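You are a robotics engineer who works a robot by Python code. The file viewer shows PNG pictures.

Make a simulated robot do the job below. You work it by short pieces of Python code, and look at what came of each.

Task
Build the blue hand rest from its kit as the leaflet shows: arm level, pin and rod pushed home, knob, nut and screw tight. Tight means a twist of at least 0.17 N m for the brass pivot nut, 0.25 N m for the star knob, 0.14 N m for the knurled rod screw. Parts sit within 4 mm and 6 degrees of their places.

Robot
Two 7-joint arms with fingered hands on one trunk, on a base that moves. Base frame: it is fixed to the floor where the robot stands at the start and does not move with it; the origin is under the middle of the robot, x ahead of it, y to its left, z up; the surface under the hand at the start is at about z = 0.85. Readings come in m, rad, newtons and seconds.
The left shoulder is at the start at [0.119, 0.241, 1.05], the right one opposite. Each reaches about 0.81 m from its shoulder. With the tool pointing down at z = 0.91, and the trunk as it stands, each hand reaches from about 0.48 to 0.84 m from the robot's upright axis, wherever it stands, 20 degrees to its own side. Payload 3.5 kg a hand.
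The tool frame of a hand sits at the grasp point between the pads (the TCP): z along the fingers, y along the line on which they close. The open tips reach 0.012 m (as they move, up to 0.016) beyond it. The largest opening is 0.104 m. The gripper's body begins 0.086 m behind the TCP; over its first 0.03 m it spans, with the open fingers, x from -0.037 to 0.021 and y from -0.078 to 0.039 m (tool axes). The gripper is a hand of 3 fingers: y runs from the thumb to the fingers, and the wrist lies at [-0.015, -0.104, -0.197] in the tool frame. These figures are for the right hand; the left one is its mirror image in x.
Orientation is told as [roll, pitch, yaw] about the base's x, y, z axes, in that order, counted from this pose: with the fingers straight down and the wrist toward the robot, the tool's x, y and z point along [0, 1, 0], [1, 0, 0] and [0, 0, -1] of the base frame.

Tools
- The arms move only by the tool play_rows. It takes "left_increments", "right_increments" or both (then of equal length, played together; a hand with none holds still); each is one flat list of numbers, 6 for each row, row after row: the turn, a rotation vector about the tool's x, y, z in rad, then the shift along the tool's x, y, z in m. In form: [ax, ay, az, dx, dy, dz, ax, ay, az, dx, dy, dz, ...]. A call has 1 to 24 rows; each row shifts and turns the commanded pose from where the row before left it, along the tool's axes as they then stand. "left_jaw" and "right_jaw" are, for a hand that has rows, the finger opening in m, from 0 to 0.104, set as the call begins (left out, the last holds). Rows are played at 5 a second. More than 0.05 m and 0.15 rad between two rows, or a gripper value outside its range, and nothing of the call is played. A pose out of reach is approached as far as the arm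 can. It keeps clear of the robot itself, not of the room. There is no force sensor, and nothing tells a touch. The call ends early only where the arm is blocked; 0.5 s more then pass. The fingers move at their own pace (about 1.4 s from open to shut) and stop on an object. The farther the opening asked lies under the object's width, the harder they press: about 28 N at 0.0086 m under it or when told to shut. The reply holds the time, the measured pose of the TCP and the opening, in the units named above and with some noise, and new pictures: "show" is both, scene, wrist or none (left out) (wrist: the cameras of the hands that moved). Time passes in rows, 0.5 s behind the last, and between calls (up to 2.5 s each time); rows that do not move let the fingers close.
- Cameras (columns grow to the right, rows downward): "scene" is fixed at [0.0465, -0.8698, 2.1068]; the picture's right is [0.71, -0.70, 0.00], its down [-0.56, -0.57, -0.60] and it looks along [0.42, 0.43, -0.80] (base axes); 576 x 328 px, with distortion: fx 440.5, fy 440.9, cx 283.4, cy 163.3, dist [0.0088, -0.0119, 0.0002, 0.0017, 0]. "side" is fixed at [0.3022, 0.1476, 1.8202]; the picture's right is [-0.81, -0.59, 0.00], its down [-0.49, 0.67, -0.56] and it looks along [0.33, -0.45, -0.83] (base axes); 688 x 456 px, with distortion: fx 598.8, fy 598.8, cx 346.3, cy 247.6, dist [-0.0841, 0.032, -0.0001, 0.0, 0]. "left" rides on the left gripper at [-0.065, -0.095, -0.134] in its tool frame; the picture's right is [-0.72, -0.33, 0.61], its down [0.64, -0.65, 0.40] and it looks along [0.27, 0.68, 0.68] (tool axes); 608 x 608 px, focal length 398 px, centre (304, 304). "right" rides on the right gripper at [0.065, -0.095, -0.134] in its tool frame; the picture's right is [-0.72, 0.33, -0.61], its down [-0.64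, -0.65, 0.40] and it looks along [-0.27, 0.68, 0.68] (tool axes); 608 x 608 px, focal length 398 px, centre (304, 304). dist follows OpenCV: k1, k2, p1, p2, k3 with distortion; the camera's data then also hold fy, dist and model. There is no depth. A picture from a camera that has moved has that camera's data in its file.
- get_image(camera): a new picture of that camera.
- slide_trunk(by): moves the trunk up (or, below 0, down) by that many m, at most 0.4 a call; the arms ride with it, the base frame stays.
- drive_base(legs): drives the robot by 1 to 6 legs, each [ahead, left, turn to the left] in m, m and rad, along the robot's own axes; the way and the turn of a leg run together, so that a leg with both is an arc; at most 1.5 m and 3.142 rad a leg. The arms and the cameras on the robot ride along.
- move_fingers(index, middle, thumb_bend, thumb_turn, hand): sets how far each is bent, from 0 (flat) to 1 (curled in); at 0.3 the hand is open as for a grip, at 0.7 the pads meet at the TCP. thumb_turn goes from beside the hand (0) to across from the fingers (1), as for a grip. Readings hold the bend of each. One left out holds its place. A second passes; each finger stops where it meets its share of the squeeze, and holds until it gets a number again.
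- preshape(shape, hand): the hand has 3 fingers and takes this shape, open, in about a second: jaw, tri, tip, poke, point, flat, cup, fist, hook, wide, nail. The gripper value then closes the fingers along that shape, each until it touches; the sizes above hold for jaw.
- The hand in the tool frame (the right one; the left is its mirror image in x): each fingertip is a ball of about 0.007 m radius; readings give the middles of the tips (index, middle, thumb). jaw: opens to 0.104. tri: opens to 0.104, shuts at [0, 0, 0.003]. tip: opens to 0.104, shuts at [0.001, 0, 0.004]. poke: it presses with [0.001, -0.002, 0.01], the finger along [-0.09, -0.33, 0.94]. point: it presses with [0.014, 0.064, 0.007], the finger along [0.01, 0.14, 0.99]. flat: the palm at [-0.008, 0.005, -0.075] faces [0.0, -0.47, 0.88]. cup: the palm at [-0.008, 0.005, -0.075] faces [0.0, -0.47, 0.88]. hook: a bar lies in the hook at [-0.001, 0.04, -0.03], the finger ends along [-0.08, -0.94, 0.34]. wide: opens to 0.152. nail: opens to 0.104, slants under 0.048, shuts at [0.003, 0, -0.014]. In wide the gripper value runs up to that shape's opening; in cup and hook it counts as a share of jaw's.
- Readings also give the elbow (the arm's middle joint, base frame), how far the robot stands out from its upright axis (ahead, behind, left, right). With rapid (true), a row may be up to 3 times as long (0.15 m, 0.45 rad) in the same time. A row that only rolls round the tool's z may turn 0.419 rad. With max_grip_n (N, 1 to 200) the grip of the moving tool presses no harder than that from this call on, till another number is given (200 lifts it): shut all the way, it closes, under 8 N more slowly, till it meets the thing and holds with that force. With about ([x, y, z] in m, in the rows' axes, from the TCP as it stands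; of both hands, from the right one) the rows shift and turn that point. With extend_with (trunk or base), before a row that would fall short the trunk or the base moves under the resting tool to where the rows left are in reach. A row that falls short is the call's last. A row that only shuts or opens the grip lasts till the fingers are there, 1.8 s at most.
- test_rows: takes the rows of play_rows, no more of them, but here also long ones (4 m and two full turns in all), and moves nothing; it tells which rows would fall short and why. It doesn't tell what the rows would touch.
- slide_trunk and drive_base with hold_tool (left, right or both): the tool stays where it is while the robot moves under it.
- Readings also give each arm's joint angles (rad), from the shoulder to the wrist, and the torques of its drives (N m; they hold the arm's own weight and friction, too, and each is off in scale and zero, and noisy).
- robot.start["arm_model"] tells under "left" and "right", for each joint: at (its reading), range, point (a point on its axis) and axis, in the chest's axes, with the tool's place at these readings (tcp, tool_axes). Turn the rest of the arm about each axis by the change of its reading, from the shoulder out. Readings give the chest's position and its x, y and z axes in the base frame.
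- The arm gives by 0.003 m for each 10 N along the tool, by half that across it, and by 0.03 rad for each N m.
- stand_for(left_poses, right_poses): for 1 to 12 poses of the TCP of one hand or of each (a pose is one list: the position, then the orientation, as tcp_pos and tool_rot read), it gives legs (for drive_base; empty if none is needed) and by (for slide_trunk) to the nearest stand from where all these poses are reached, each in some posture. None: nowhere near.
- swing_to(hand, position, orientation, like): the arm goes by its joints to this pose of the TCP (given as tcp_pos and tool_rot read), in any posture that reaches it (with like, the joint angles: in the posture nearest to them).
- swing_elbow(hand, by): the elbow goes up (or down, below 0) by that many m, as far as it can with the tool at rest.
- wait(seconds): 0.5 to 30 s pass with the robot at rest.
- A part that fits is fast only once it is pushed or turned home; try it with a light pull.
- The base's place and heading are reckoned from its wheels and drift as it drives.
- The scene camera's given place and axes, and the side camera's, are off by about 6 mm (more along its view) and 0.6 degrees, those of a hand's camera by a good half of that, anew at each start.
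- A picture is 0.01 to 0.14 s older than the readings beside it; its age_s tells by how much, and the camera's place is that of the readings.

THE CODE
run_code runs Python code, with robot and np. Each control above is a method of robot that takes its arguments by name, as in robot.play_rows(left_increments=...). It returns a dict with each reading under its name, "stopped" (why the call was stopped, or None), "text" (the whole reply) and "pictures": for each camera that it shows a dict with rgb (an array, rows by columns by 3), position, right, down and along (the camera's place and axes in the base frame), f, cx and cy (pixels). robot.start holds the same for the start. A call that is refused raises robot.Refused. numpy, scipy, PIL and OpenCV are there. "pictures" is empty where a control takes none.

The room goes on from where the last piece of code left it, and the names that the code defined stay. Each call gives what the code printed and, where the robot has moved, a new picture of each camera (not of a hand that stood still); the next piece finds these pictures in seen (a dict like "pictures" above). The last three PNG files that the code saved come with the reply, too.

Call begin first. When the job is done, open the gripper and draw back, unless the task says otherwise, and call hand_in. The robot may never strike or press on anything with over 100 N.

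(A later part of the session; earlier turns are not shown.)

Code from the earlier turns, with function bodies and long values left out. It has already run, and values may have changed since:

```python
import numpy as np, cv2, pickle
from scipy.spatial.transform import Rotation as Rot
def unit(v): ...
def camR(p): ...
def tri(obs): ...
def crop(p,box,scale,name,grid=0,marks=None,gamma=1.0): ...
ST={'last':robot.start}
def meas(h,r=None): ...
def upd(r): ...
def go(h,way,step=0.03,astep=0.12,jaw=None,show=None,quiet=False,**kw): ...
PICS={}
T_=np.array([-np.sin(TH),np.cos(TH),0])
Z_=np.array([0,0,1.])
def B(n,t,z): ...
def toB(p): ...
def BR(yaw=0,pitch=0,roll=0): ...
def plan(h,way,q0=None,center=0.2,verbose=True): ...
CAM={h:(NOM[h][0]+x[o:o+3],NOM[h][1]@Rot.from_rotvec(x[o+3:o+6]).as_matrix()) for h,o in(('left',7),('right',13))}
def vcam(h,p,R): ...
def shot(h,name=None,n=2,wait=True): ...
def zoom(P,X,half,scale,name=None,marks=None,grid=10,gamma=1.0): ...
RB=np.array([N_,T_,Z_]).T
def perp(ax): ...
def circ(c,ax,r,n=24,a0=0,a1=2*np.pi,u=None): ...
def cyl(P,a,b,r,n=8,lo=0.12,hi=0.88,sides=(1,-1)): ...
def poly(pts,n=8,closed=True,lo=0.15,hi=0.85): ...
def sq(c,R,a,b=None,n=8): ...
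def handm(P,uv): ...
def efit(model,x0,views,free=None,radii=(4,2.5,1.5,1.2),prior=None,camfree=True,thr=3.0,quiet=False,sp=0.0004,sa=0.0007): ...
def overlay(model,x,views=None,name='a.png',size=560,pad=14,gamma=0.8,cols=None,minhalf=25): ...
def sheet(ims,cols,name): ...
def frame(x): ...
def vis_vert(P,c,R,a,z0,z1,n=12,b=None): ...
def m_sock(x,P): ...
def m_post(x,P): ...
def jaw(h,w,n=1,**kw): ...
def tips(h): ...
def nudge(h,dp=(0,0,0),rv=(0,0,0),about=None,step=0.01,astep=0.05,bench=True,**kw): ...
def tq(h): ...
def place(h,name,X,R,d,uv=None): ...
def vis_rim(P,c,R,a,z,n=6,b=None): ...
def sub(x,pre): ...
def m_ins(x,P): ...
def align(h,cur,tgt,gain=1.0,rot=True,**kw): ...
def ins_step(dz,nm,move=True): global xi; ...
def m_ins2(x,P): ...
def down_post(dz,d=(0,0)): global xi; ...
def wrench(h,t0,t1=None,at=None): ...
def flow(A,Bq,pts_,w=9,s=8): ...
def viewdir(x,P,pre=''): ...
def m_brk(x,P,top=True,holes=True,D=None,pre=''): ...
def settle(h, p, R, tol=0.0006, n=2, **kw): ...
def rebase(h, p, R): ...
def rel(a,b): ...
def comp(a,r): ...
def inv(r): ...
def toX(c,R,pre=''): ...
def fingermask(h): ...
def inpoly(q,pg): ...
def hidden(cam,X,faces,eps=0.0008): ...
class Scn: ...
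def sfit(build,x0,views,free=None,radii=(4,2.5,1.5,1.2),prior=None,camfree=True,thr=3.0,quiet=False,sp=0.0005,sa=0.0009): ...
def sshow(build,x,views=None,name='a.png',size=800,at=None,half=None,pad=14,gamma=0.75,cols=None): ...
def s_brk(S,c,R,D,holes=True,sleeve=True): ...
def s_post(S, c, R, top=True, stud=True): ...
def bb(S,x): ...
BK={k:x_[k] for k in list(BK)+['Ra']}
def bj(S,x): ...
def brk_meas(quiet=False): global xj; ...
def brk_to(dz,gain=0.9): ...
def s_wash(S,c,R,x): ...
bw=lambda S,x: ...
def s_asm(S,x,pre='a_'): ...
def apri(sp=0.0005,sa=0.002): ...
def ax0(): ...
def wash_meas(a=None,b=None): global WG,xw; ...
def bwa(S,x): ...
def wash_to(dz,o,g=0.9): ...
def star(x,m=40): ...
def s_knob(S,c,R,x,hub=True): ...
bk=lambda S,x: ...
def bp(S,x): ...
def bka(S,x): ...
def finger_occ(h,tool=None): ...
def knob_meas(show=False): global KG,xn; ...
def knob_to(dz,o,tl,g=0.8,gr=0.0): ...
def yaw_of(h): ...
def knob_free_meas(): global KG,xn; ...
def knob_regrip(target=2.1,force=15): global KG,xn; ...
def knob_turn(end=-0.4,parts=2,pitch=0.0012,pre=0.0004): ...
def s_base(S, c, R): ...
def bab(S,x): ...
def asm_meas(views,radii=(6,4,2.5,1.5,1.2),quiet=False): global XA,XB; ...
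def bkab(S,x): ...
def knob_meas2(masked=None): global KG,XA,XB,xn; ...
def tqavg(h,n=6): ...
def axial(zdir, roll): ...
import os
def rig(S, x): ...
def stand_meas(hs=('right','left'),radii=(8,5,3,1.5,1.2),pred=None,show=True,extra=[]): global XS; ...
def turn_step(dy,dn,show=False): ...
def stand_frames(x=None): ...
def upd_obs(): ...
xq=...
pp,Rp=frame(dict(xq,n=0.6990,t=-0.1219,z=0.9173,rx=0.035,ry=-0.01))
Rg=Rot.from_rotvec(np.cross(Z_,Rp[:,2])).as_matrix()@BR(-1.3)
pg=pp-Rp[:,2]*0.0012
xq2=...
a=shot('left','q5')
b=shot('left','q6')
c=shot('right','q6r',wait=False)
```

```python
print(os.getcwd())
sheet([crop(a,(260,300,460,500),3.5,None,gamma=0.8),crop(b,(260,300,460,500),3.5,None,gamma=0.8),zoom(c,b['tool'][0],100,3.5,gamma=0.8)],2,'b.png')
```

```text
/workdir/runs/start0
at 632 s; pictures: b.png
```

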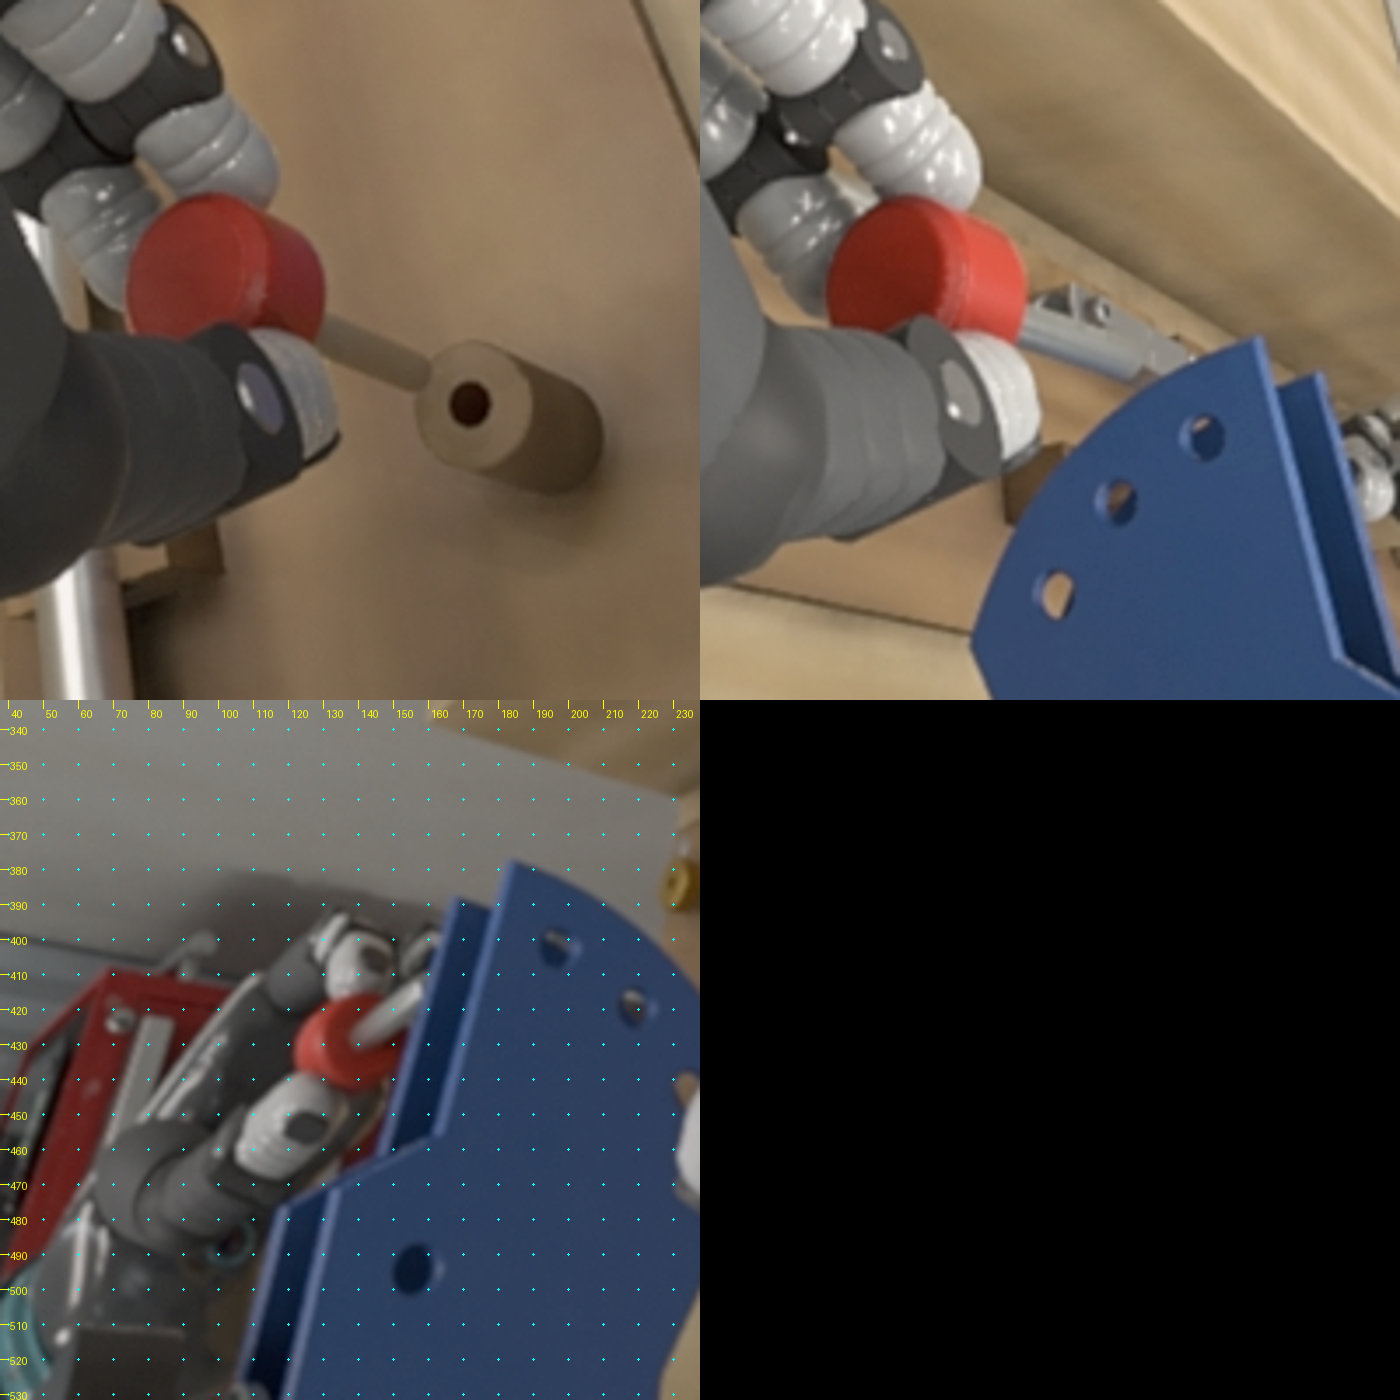

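```python
plan('right',[(B(0.635,-0.26,1.07),axial(T_,1.9)),(B(0.635,-0.204,1.05),None)])
upd(robot.preshape(shape='poke',hand='right'))
go('right',[(B(0.635,-0.235,1.06),axial(T_,1.9))],step=0.02,astep=0.13);tips('right')
nudge('left',(0.0,-0.02,0.045),step=0.015)
a=shot('left','q7');c=shot('right','q7r',wait=False);tips('left')
X=a['tool'][0]+a['tool'][1][:,2]*0.03
sheet([zoom(a,X,70,5,gamma=0.8),zoom(c,X,70,5,gamma=0.8)],2,'a.png')
```

```text
plan [ 0.635 -0.26   1.07 ] clear 0.096 palm-brk margin 0.65 err 0.0000 [ 1.02  0.68 -0.97  1.42  2.   -1.36  2.24]
 plan [ 0.635 -0.204  1.05 ] clear 0.037 palm-brk margin 0.70 err 0.0000 [ 1.02  0.57 -1.03  1.4   1.94 -1.26  2.28]
right t 636.8 p [ 0.568  -0.3658  1.061 ] rpy [-1.555  1.238  2.948] w 0.0 err mm [-3.  -1.9  1. ] mrad [-4.  5.  4.] q [1.471, 0.709, -1.74, 1.412, 2.512, -1.014, 2.0]
poke w 0.0 [[0.0019, 0.0009, 0.0025], [-0.0089, -0.0041, -0.0475], [0.0058, -0.0039, -0.0405]] [0.71, 0.93, 1.0, 1.0]
left t 638.1 p [ 0.608  -0.2361  1.111 ] rpy [-1.571  0.4   -0.216] w 0.0124 err mm [-0.9 -0.1 -1. ] mrad [-0.  0. -3.] q [1.19, 0.977, -1.539, 1.906, 2.456, 0.0, 0.66]
tri w 0.0122 [[-0.009, 0.0125, 0.0029], [0.0092, 0.0107, 0.0051], [-0.001, -0.0166, 0.0028]] [0.66, 0.66, 0.63, 1.0]
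at 639 s; pictures: scene, right, left, side, a.png
```

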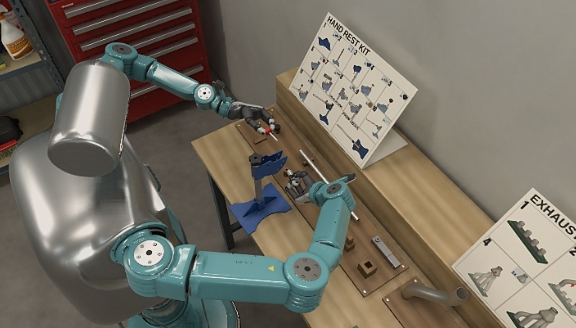

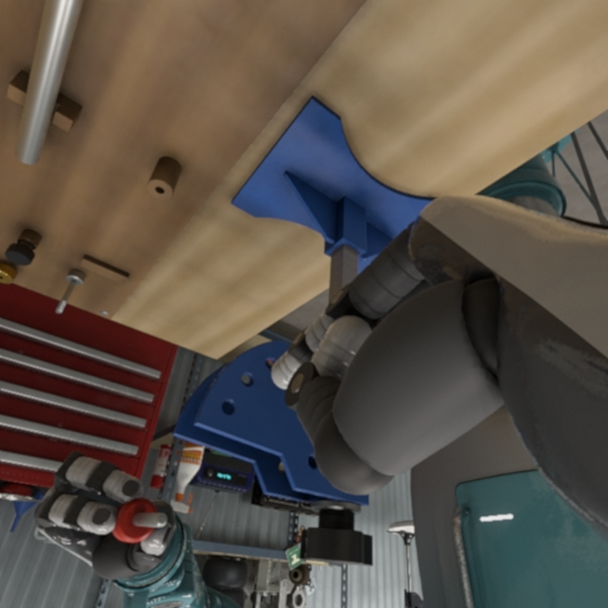

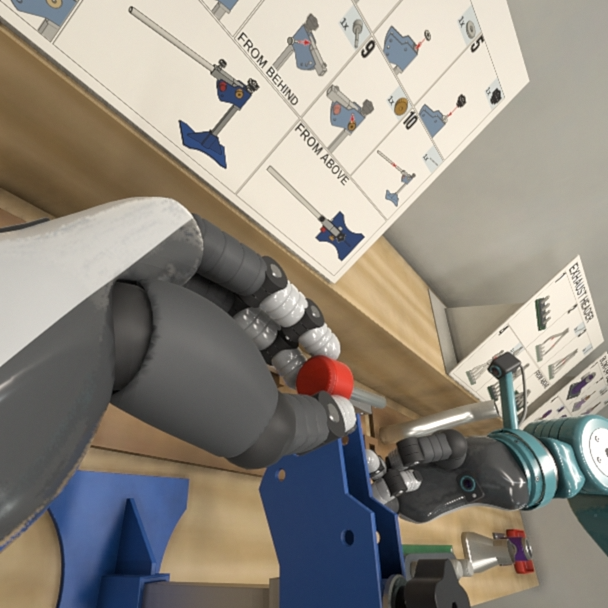

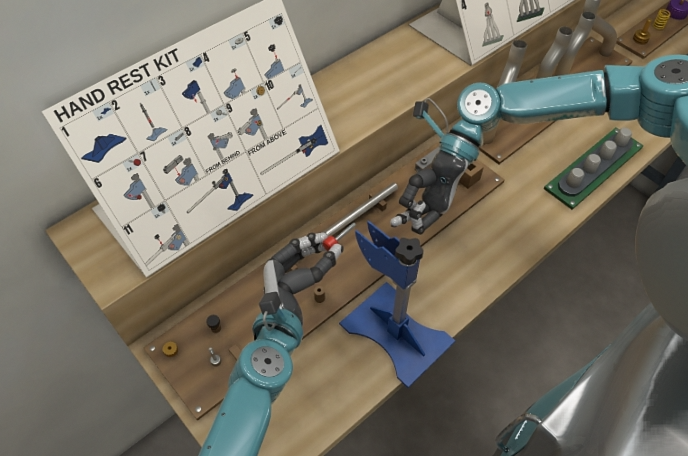

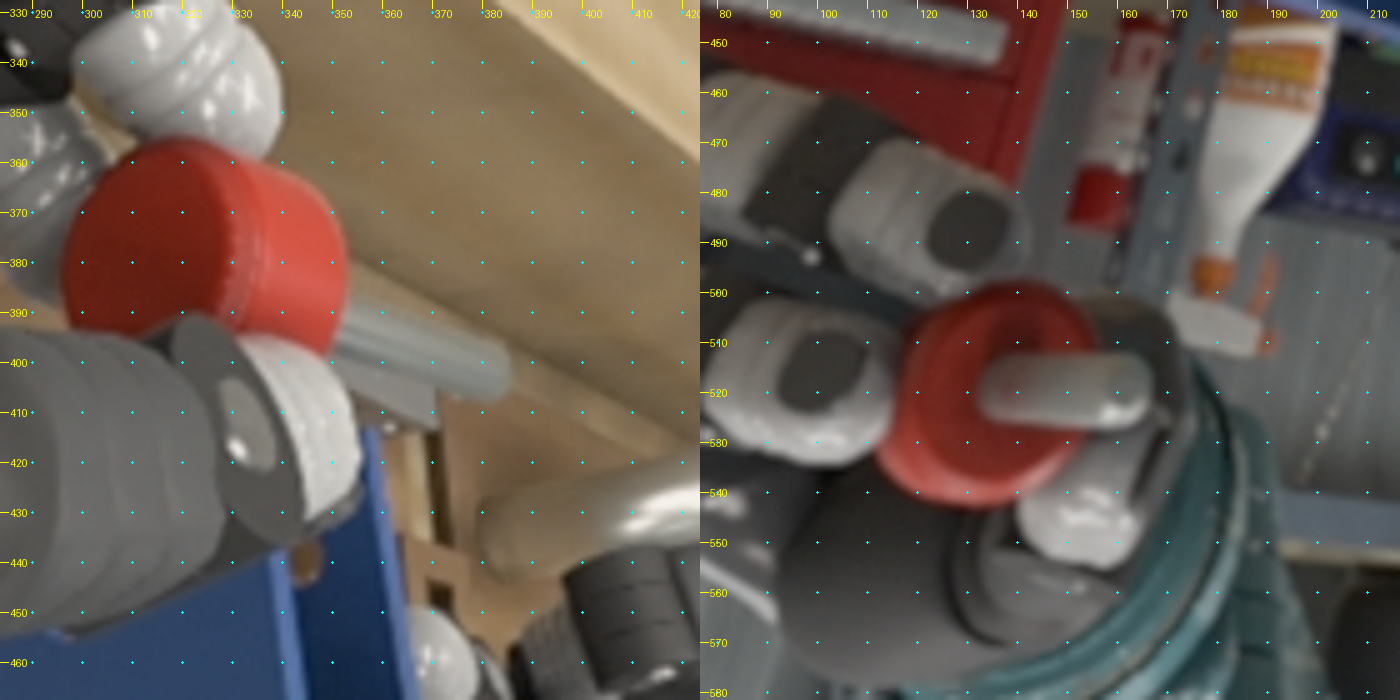

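```python
def dirframe(x,pre=''):
    # axis mostly along t: origin n,t,z ; slopes dn,dz ; sg = sign along t
    c=B(x[pre+'n'],x[pre+'t'],x[pre+'z']);d=unit(RB@[x[pre+'dn'],x[pre+'sg'],x[pre+'dz']]);return c,d
def toD(c,d,pre=''):
    n,t,z=toB(c);e=toB(d);return {pre+'n':n,pre+'t':t,pre+'z':z,pre+'dn':e[0]/abs(e[1]),pre+'dz':e[2]/abs(e[1]),pre+'sg':np.sign(e[1])}
PIN=dict(r=0.0105,h=0.0135,ch=0.0013,rs=0.003,L=0.055,tc=0.0015)
def s_pin(S,c,d,D,tip=True):
    S.cyl(c+d*D['ch'],c+d*D['h'],D['r'],6,24)
    S.cyl(c+d*D['h'],c+d*(D['L']-D['tc']),D['rs'],16,12,caps=(0,0),trim=(0.05,0.95))
    if tip:
        e=circ(c+d*D['L'],d,D['rs']-0.0008,12);ok=True
        if S.vis:
            v=unit(S.cam-c);vl=unit(v-(v@d)*d);k=((e[0]-c-d*D['L'])/(D['rs']-0.0008))@vl;ok=(k<-0.5) if v@d>0 else (k>0.5)
        S.add(e,ok)
def occ(S,h,tool,tp):
    p,R=tool
    for i,t in enumerate(tp):
        a_=p+R@t;b_=a_+R@(np.array([0,0.6,-0.8]) if i<2 else np.array([0,-0.25,-0.97]))*0.045
        if S.vis: S.cyl(a_+unit(a_-b_)*0.008,b_,0.0095,0,0)
OCC=[]
def hand_occ(*hs):
    OCC[:]=[(h,meas(h),np.array(ST['last'][h+'_fingertips'])) for h in hs]
def bpin(S,x):
    for o in OCC: occ(S,*o)
    s_pin(S,*dirframe(x),{**PIN,**{k:x[k] for k in PIN if k in x}})
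    ca,Ra=frame(sub(x,'a_'));s_brk(S,ca,Ra,BK);s_post(S,ca-Ra[:,2]*0.0015,Ra,top=False,stud=False)
tp,_=tri([(a,(380,402)),(c,(160,519))]);print(_, 'tip in tool',rel(a['tool'],(tp,np.eye(3)))[0])
hd=a['tool'][0]+a['tool'][1]@[0,-0.003,-0.002];d=unit(tp-hd);print(np.linalg.norm(tp-hd),toB(d))
xp=dict(toD(hd,d),**ax0(),L=0.056,rs=0.003,h=0.0135)
hand_occ('left');c['mask']=fingermask('right');c['mask'][290:500,265:]=0
a['mask']=np.full((608,608),255,np.uint8);a['mask'][:,:290]=0
AF=['a_n','a_t','a_z','a_yaw','a_rx','a_ry']
xp=sfit(bpin,xp,[a,c],free=['n','t','z','dn','dz','L','rs','h']+AF,radii=(5,3,2,1.2),prior={'a_z':(1.0968,0.0005)})
sshow(bpin,xp,size=700,at=X,half=0.05)
sshow(bpin,xp,size=700,name='b.png')
```

```text
[0.0011 0.0011] tip in tool [-0.0038 -0.0001  0.0501]
0.05230878157302294 [ 0.0761 -0.9961  0.0455]
fit n=0.6442(0.5) t=-0.0887(0.6) z=1.1109(0.4) dn=0.0407(3.6) dz=0.0439(2.3) L=0.0692(0.6) rs=0.0032(0.0) h=0.0268(0.4) a_n=0.5588(0.4) a_t=-0.1813(0.5) a_z=1.0964(0.3) a_yaw=-1.5772(2.6) a_rx=-0.0018(1.4) a_ry=-0.0030(2.1) | used [78, 117] of [204, 249] rms 0.24
at 639 s; pictures: a.png, b.png
```

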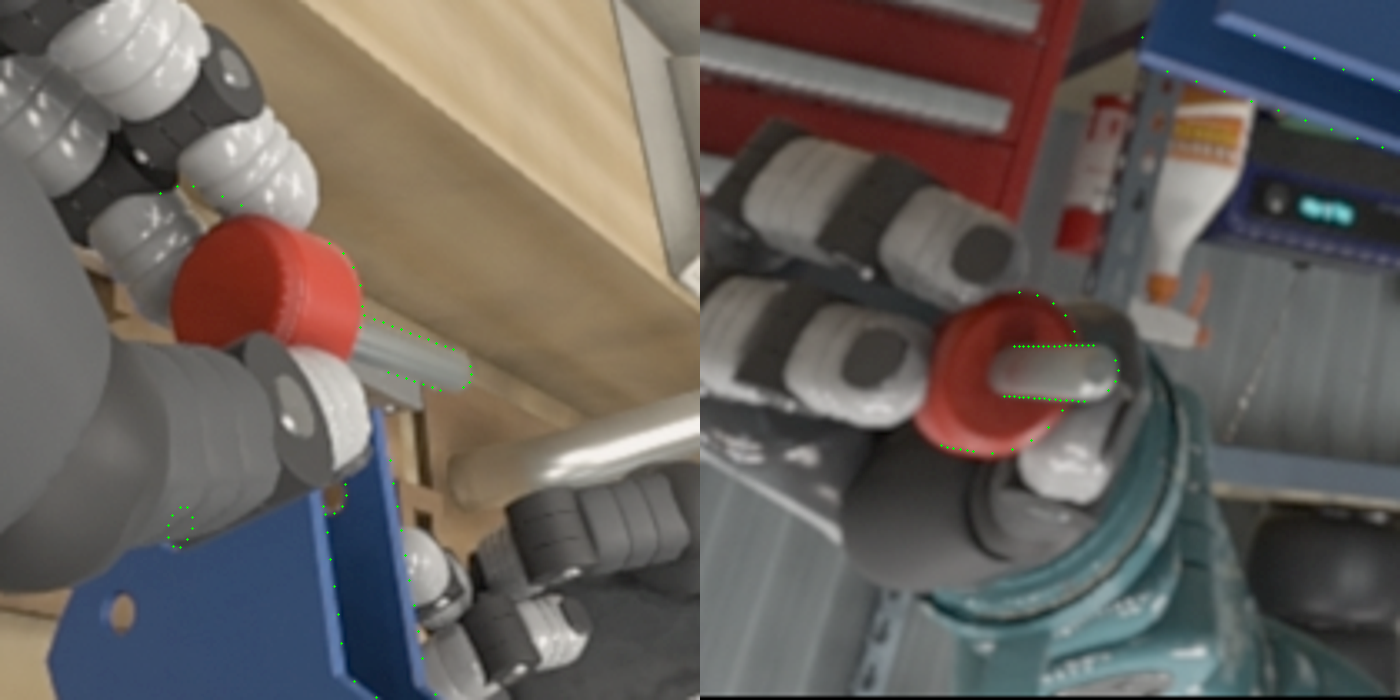

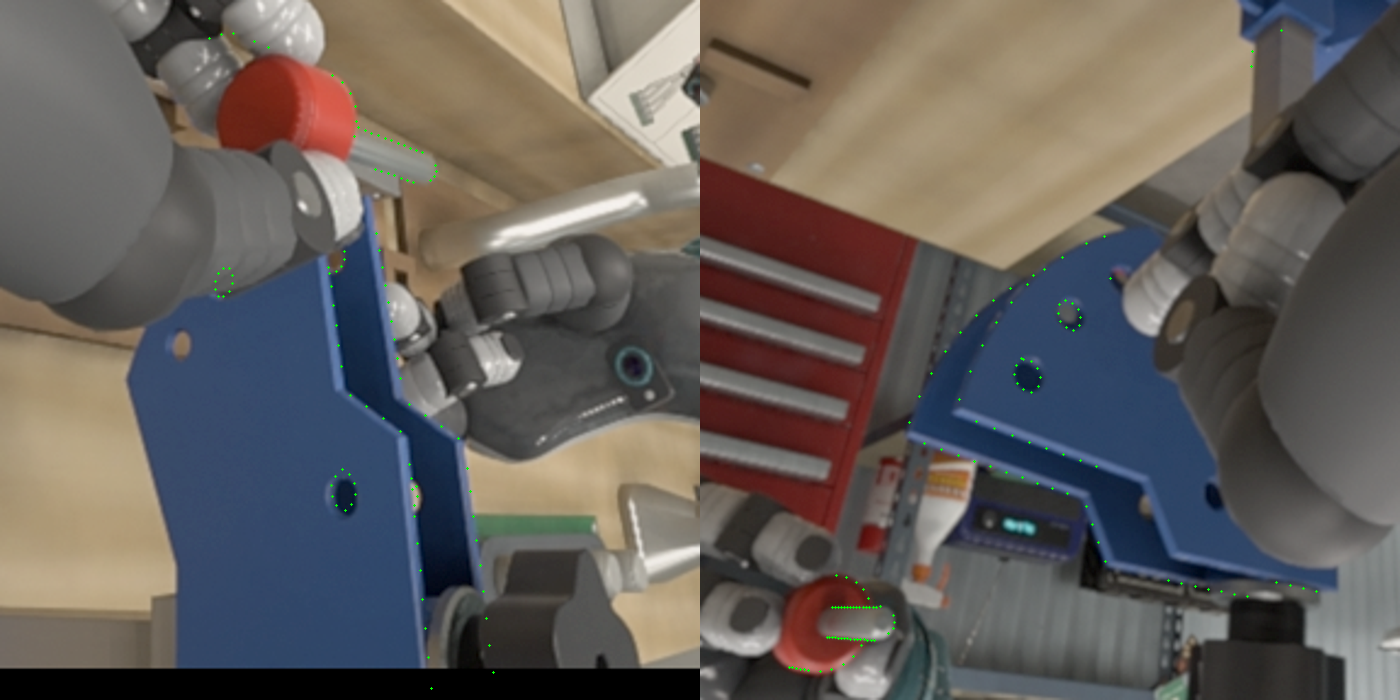

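```python
def occ(S,h,tool,tp):
    p,R=tool
    for i,t in enumerate(tp):
        a_=p+R@t;b_=a_+R@(np.array([0,0.7,-0.7]) if i<2 else np.array([0,-0.45,-0.89]))*0.045
        if S.vis: S.cyl(a_+unit(a_-b_)*0.0065,b_,0.0085,0,0)
xp.update(t=-0.102,n=0.6447,z=1.1115,L=0.056,h=0.0135,r=0.0105)
xp=sfit(bpin,xp,[a,c],free=['n','t','z','dn','dz','L','rs','h','r']+AF,radii=(2.5,2,1.2),prior={'a_z':(1.0968,0.0005),'h':(0.0135,0.0003)})
sshow(bpin,xp,size=700,at=X,half=0.04)
PIN.update({k:xp[k] for k in('L','rs','h','r')});XA=sub(xp,'a_')
def in_tool(tool,c,d): return tool[1].T@(c-tool[0]),tool[1].T@d
PG=in_tool(a['tool'],*dirframe(xp));print(PG)
```

```text
fit n=0.6444(0.4) t=-0.1003(0.5) z=1.1115(0.3) dn=0.0507(3.4) dz=0.0476(2.2) L=0.0605(0.7) rs=0.0032(0.0) h=0.0133(0.2) r=0.0110(0.1) a_n=0.5585(0.4) a_t=-0.1815(0.5) a_z=1.0964(0.3) a_yaw=-1.5629(2.4) a_rx=-0.0051(1.3) a_ry=-0.0009(2.0) | used [81, 119] of [192, 251] rms 0.23
(array([-0.0009, -0.0005, -0.0016]), array([-0.0637,  0.031 ,  0.9975]))
at 639 s; pictures: a.png
```

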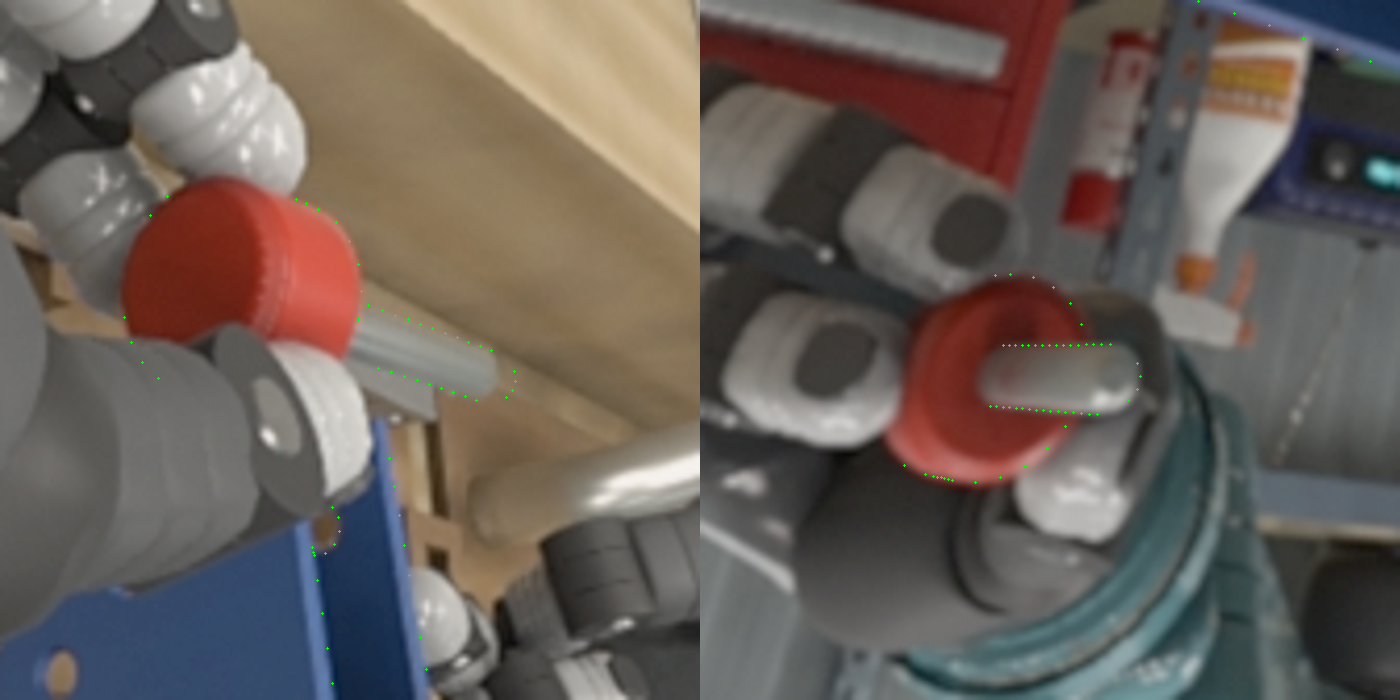

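```python
def pmask(*polys):
    m=np.full((608,608),255,np.uint8)
    for p in polys: cv2.fillPoly(m,[np.array(p,np.int32)],0)
    return m
mLpin=pmask([(0,225),(160,190),(210,205),(290,255),(330,300),(345,335),(343,356),(318,348),(292,362),(292,390),(335,386),(360,403),(360,434),(310,462),(260,474),(210,466),(112,410),(62,484),(0,550)])
mRpoke=pmask([(608,200),(430,190),(400,228),(326,298),(266,363),(268,388),(296,422),(321,484),(370,497),(505,415),(541,494),(608,555)])
a['mask']=mLpin;c['mask']=mRpoke
OCC[:]=[]
def bpin(S,x):
    for o in OCC: occ(S,*o)
    s_pin(S,*dirframe(x),{**PIN,**{k:x[k] for k in PIN if k in x}})
    ca,Ra=frame(sub(x,'a_'));s_brk(S,ca,Ra,{**BK,**sub(x,'k_')});s_post(S,ca-Ra[:,2]*0.0015,Ra,top=False,stud=False)
xp.update(L=0.055,r=0.0105,t=-0.101)
xp=sfit(bpin,xp,[a,c],free=['n','t','z','dn','dz','L','rs','h','r']+AF,radii=(4,3,2,1.2,1.2),prior={'a_z':(1.0968,0.0005),'h':(0.0135,0.0003),'L':(0.055,0.001)},sp=0.0015,sa=0.003)
for P,Q in zip([a,c],sfit.views): print('cam shift',toB(Q['position']-P['position'])*1000,Rot.from_matrix(camR(Q).T@camR(P)).as_rotvec()*1000)
sshow(bpin,xp,size=700,at=X,half=0.04);sshow(bpin,xp,size=700,name='b.png')
```

```text
fit n=0.6444(1.1) t=-0.1015(1.1) z=1.1119(0.5) dn=0.0481(3.6) dz=0.0403(2.8) L=0.0565(0.4) rs=0.0032(0.0) h=0.0135(0.2) r=0.0107(0.0) a_n=0.5586(1.1) a_t=-0.1816(1.1) a_z=1.0968(0.5) a_yaw=-1.5708(2.7) a_rx=-0.0010(2.2) a_ry=-0.0030(2.5) | used [129, 172] of [254, 266] rms 0.24
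cam shift [-0.4671 -2.179   0.6495] [-2.0882 -2.4214 -1.3879]
cam shift [ 0.4767  2.1788 -0.8303] [ 0.2723  2.4726 -0.5716]
at 639 s; pictures: a.png, b.png
```

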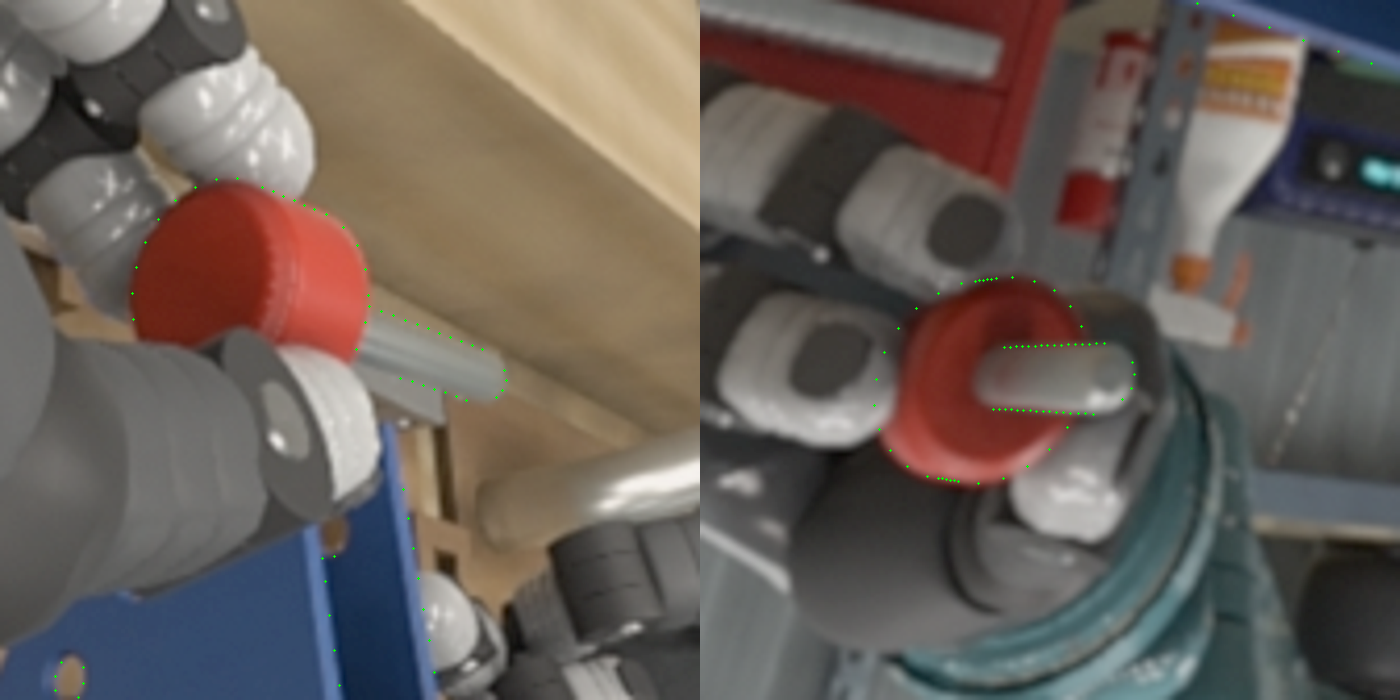

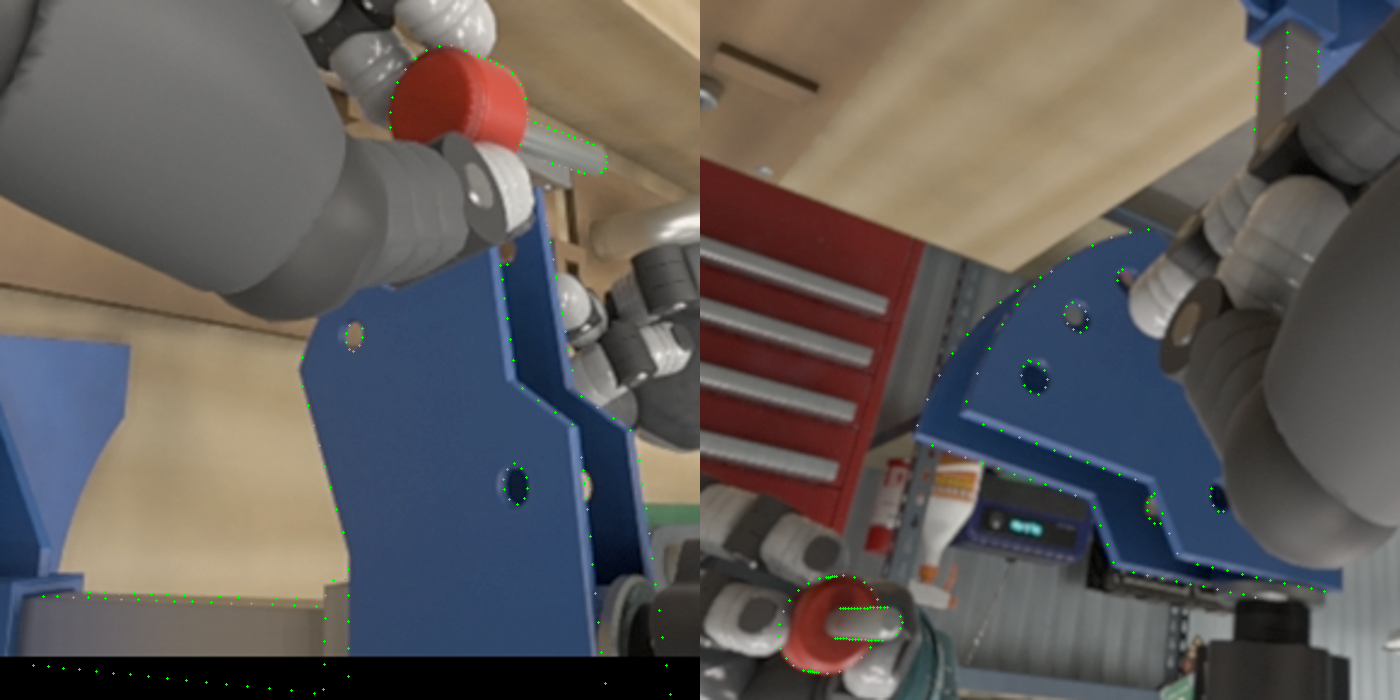

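```python
mLopen=pmask([(0,225),(160,190),(210,205),(275,240),(332,310),(332,340),(300,368),(280,400),(330,410),(372,425),(370,462),(310,490),(230,495),(112,412),(62,484),(0,550)])
mRopen=pmask([(608,200),(430,190),(400,215),(335,240),(283,295),(285,325),(315,352),(345,350),(322,420),(232,432),(225,465),(290,502),(375,495),(505,415),(541,494),(608,555)])
PICS['q6']['mask']=mLpin;PICS['q6r']['mask']=mRopen;PICS['q1r']['mask']=mRopen;PICS['q1']['mask']=mLopen;PICS['q2']['mask']=mLopen;PICS['sr']['mask']=mRopen
names=['sr','sl','q1r','q1','q2','q6','q7','q7r']
def revcam(P):
    Q=dict(P);Q.update(vcam(P['cam'],*P['tool']));return Q
def rig2(S,x):
    s_base(S,*frame(sub(x,'b_')));ca,Ra=frame(sub(x,'a_'));s_brk(S,ca,Ra,{**BK,**sub(x,'k_')});s_post(S,ca-Ra[:,2]*0.0015,Ra,top=False,stud=False)
CAM_OLD={h:(CAM[h][0].copy(),CAM[h][1].copy()) for h in CAM}
x=dict({k:xp[k] for k in AF},b_n=0.5581,b_t=-0.1812,b_z=0.9085,b_yaw=-1.533)
import time;t_=time.time()
for it in range(6):
    V=[revcam(PICS[k]) for k in names]
    x=sfit(rig2,x,V,radii=(3,2,1.2) if it==0 else (1.5,1.2),sp=0.001,sa=0.002)
    for h in CAM:
        D=np.array([np.r_[P['tool'][1].T@(Q['position']-P['position']),P['tool'][1].T@Rot.from_matrix(camR(Q).T@camR(P)).as_rotvec()] for P,Q in zip(V,sfit.views) if P['cam']==h])
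        m=D.mean(0)*1.3
        if it in(0,5): print(h,(D*1000).round(1))
        CAM[h]=(CAM[h][0]+m[:3],Rot.from_rotvec(m[3:]).as_matrix()@CAM[h][1])
for h in CAM: print(h,(CAM[h][0]-CAM_OLD[h][0])*1000,Rot.from_matrix(CAM[h][1]@CAM_OLD[h][1].T).as_rotvec()*1000,CAM[h][0])
print(time.time()-t_)
sshow(rig2,x,size=450,cols=4)
```

```text
fit a_n=0.5585(0.4) a_t=-0.1810(0.4) a_z=1.0968(0.4) a_yaw=-1.5626(1.1) a_rx=-0.0038(0.7) a_ry=-0.0017(1.0) b_n=0.5573(0.4) b_t=-0.1812(0.4) b_z=0.9086(0.4) b_yaw=-1.5311(1.1) | used [211, 189, 174, 68, 33, 145, 105, 136] of [247, 254, 240, 224, 222, 247, 255, 253] rms 0.23
left [[-0.5  0.9  0.8  2.4  0.8 -0.7]
 [ 0.3  0.4 -0.1  1.8  2.3  0.3]
 [ 1.   0.2  1.1  2.   1.  -0.6]
 [-0.6 -0.3  1.5 -0.7 -0.4 -0.3]
 [-0.2 -0.6  1.   1.1 -1.5  0.8]]
right [[-0.5 -0.3 -0.4  1.1 -0.9 -0.5]
 [-0.3 -0.3  2.5 -2.3 -0.5  1.1]
 [ 0.3  0.2  1.7  0.6  1.3 -1. ]]
fit a_n=0.5585(0.4) a_t=-0.1808(0.4) a_z=1.0963(0.4) a_yaw=-1.5616(1.1) a_rx=-0.0036(0.7) a_ry=-0.0021(1.0) b_n=0.5573(0.4) b_t=-0.1811(0.4) b_z=0.9078(0.4) b_yaw=-1.5310(1.1) | used [215, 193, 177, 54, 32, 141, 111, 132] of [247, 254, 241, 224, 223, 247, 257, 252] rms 0.23
fit a_n=0.5586(0.4) a_t=-0.1808(0.4) a_z=1.0959(0.4) a_yaw=-1.5627(1.1) a_rx=-0.0030(0.7) a_ry=-0.0033(1.0) b_n=0.5575(0.4) b_t=-0.1812(0.4) b_z=0.9074(0.4) b_yaw=-1.5310(1.1) | used [205, 191, 171, 57, 32, 149, 114, 129] of [247, 254, 240, 224, 222, 247, 260, 253] rms 0.23
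fit a_n=0.5587(0.4) a_t=-0.1809(0.4) a_z=1.0958(0.4) a_yaw=-1.5632(1.1) a_rx=-0.0032(0.7) a_ry=-0.0036(1.0) b_n=0.5576(0.4) b_t=-0.1814(0.4) b_z=0.9072(0.4) b_yaw=-1.5306(1.1) | used [208, 188, 168, 59, 30, 150, 115, 106] of [247, 254, 240, 224, 222, 247, 260, 254] rms 0.23
fit a_n=0.5589(0.4) a_t=-0.1811(0.4) a_z=1.0954(0.4) a_yaw=-1.5646(1.1) a_rx=-0.0041(0.7) a_ry=-0.0036(1.1) b_n=0.5576(0.4) b_t=-0.1814(0.4) b_z=0.9069(0.4) b_yaw=-1.5304(1.1) | used [209, 187, 169, 59, 30, 143, 112, 92] of [247, 254, 241, 224, 222, 247, 260, 254] rms 0.23
fit a_n=0.5590(0.4) a_t=-0.1810(0.4) a_z=1.0953(0.4) a_yaw=-1.5649(1.1) a_rx=-0.0033(0.7) a_ry=-0.0045(1.1) b_n=0.5579(0.4) b_t=-0.1815(0.4) b_z=0.9068(0.4) b_yaw=-1.5299(1.1) | used [213, 191, 167, 56, 30, 143, 111, 93] of [247, 254, 240, 224, 222, 247, 259, 253] rms 0.23
left [[-0.8  0.1  0.1  2.1  0.  -0.4]
 [ 0.  -0.1  0.  -0.8  1.9 -0.3]
 [ 0.8 -0.   0.4  1.8  0.5 -0.9]
 [ 0.1 -0.2 -0.  -3.5 -0.8  1. ]
 [ 0.3  0.  -0.2 -0.5 -1.   1.5]]
right [[ 0.1  0.2 -0.3  2.5 -0.3  1.6]
 [-0.4  0.   0.5 -2.4 -0.9  2.4]
 [-0.1 -0.7 -0.8  0.1  2.9 -1.8]]
left [0.2733 0.8559 2.0188] [ 2.5728  2.4027 -0.9535] [-0.062  -0.0912 -0.1292]
right [-1.0736 -0.2293  1.6986] [-1.9442  0.2621 -1.3195] [ 0.0623 -0.0944 -0.1291]
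28.873964548110962
at 639 s; pictures: a.png
```

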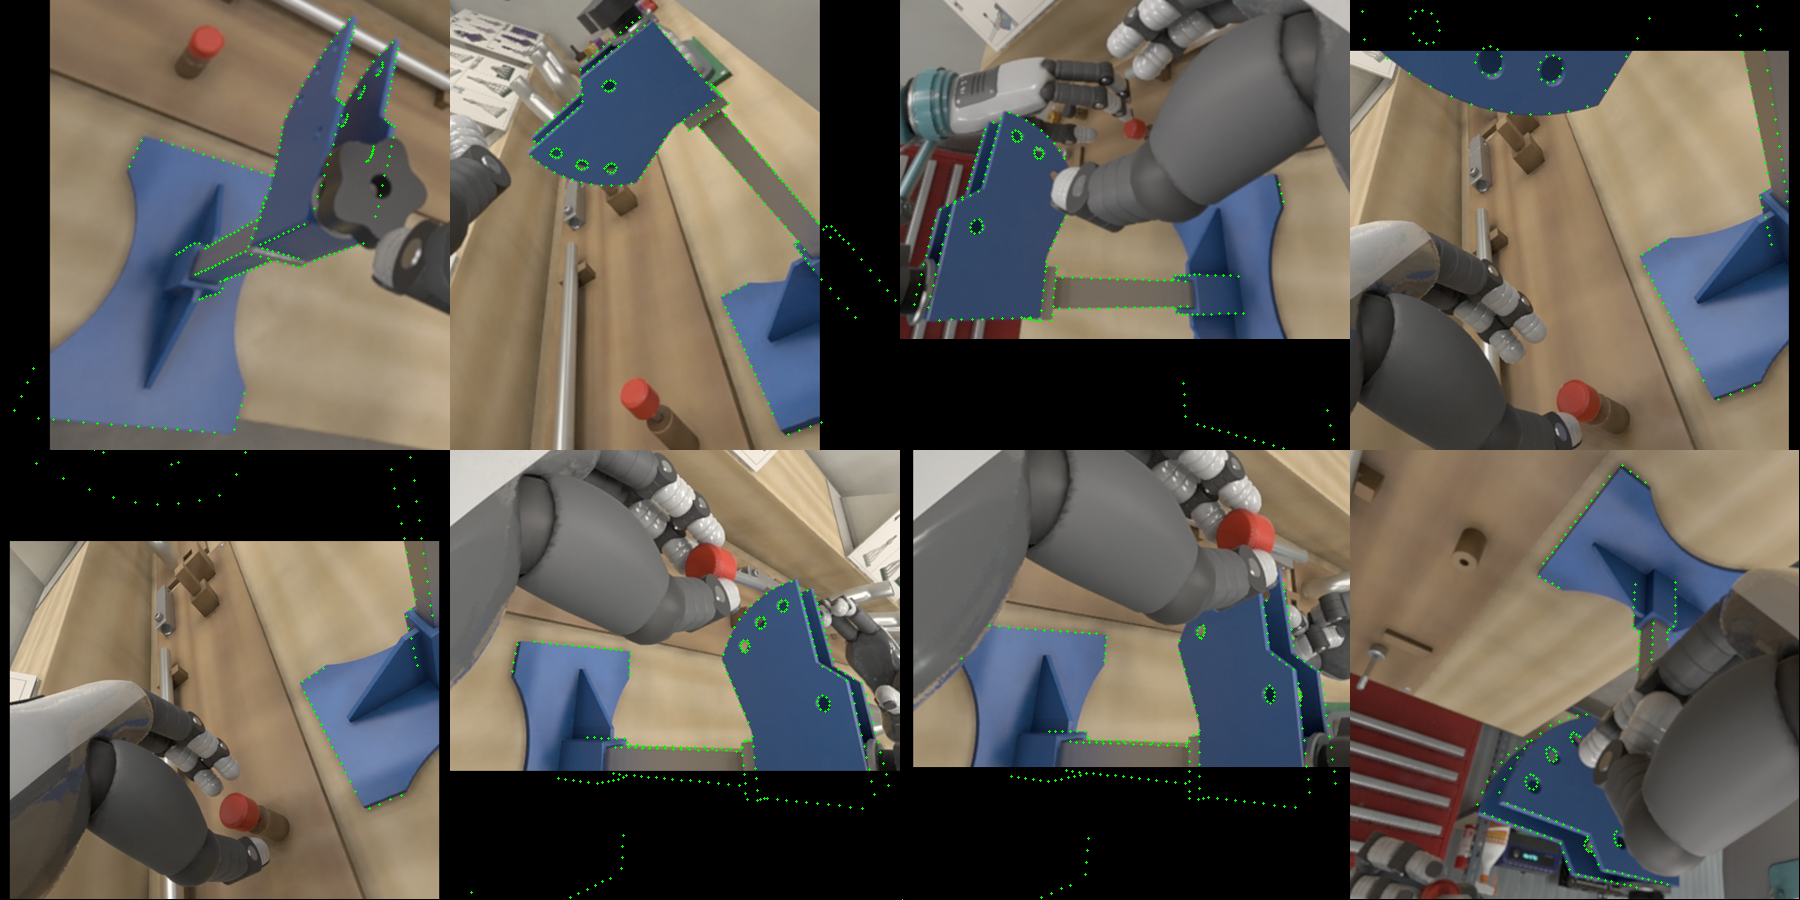

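```python
for h in CAM: CAM[h]=(CAM_OLD[h][0]+[0,0,0.0017],CAM_OLD[h][1])
ZT,ZB,ZA=0.8500,0.8607,1.0953
a=revcam(PICS['q7']);c=revcam(PICS['q7r'])
xp['a_z']=1.0962
xp=sfit(bpin,xp,[a,c],free=['n','t','z','dn','dz','L','rs','h','r']+AF,radii=(3,2,1.2,1.2),prior={'h':(0.0135,0.0003),'L':(0.0555,0.001)},sp=0.001,sa=0.003)
for P,Q in zip([a,c],sfit.views): print('cam shift',toB(Q['position']-P['position'])*1000,Rot.from_matrix(camR(Q).T@camR(P)).as_rotvec()*1000)
def tool_of(Q):
    cc,M=CAM[Q['cam']];R=camR(Q).T@M.T;return Q['position']-R@cc,R
PIN.update({k:xp[k] for k in('L','rs','h','r')});XA=sub(xp,'a_')
PG=in_tool(tool_of(sfit.views[0]),*dirframe(xp));print(PG,PIN)
def rot_to(d0,d1):
    v=np.cross(d0,d1);s=np.linalg.norm(v);return v/max(s,1e-12)*np.arctan2(s,d0@d1)
def aim(h,tipp,d,X,D,g=1.0,gr=1.0,**kw):
    return nudge(h,(X-tipp)*g,rot_to(d,D)*gr,about=tipp,bench=False,**kw)
ca,Ra=frame(XA);Hf=ca+Ra@[-BK['w'],BK['ya'],BK['za']];Dn=Ra[:,0]
hd,d=dirframe(xp);tp=hd+d*PIN['L'];print(toB(tp),toB(Hf))
aim('left',tp,d,Hf-Dn*0.015+[0,0,0.03],Dn,step=0.012,quiet=True)
nudge('left',(0,0,-0.03),step=0.01,quiet=True);nudge('left',(0,-0.007,0),step=0.004,quiet=True)
def pin_meas(show=True,pri=0.0007):
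    global xp,XA,PG
    a=shot('left','pl');c=shot('right','pr',wait=False);a['mask']=mLpin;c['mask']=mRpoke
    p,R=a['tool'];x=dict(xp,**toD(p+R@PG[0],R@PG[1]))
    xp=sfit(bpin,x,[a,c],free=['n','t','z','dn','dz']+AF,radii=(3,2,1.2,1.2),prior={'dn':(x['dn'],0.02),'dz':(x['dz'],0.02)},sp=0.001,sa=0.003)
    XA=sub(xp,'a_');ca,Ra=frame(XA);hd,d=dirframe(xp);tp=hd+d*PIN['L'];H=ca+Ra@[-BK['w'],BK['ya'],BK['za']]
    g=in_tool(tool_of(sfit.views[0]),hd,d)
    print('tip-hole (x,y,z)',(Ra.T@(tp-H)*1000).round(2),'dir',(Ra.T@d).round(3),'in tool',(g[0]*1000).round(1),g[1].round(3))
    if show: sshow(bpin,xp,size=700,at=H,half=0.04)
    return tp,d,H,Ra[:,0],g
tp,d,H,Dn,g=pin_meas()
```

```text
fit n=0.6443(0.8) t=-0.1015(0.8) z=1.1119(0.8) dn=0.0476(3.5) dz=0.0413(2.7) L=0.0565(0.4) rs=0.0032(0.0) h=0.0135(0.2) r=0.0107(0.0) a_n=0.5584(0.8) a_t=-0.1816(0.8) a_z=1.0968(0.8) a_yaw=-1.5695(2.5) a_rx=-0.0007(2.2) a_ry=-0.0044(2.4) | used [132, 169] of [258, 266] rms 0.24
cam shift [-0.3947 -0.6827  0.5702] [-1.7241 -2.5855 -2.0857]
cam shift [ 0.3981  0.6828 -0.5759] [-0.7874  2.6581 -0.173 ]
(array([-0.0005, -0.    , -0.0013]), array([-0.0564,  0.0332,  0.9979])) {'r': np.float64(0.010721857052699001), 'h': np.float64(0.013492752742110571), 'ch': 0.0013, 'rs': np.float64(0.0031929085998963417), 'L': np.float64(0.0564722859486722), 'tc': 0.0015}
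[ 0.6469 -0.1579  1.1142] [ 0.642  -0.1673  1.067 ]
fit n=0.6409(0.8) t=-0.1028(0.8) z=1.0679(0.8) dn=0.0174(3.3) dz=0.0007(3.9) a_n=0.5575(0.7) a_t=-0.1827(0.8) a_z=1.0962(0.8) a_yaw=-1.5623(2.5) a_rx=0.0054(2.2) a_ry=-0.0005(2.4) | used [145, 144] of [245, 245] rms 0.24
tip-hole (x,y,z) [-8.42  0.78  1.04] dir [1.    0.009 0.   ] in tool [-0.7 -0.9 -2.2] [-0.06   0.043  0.997]
at 642 s; pictures: scene, left, side, a.png
```

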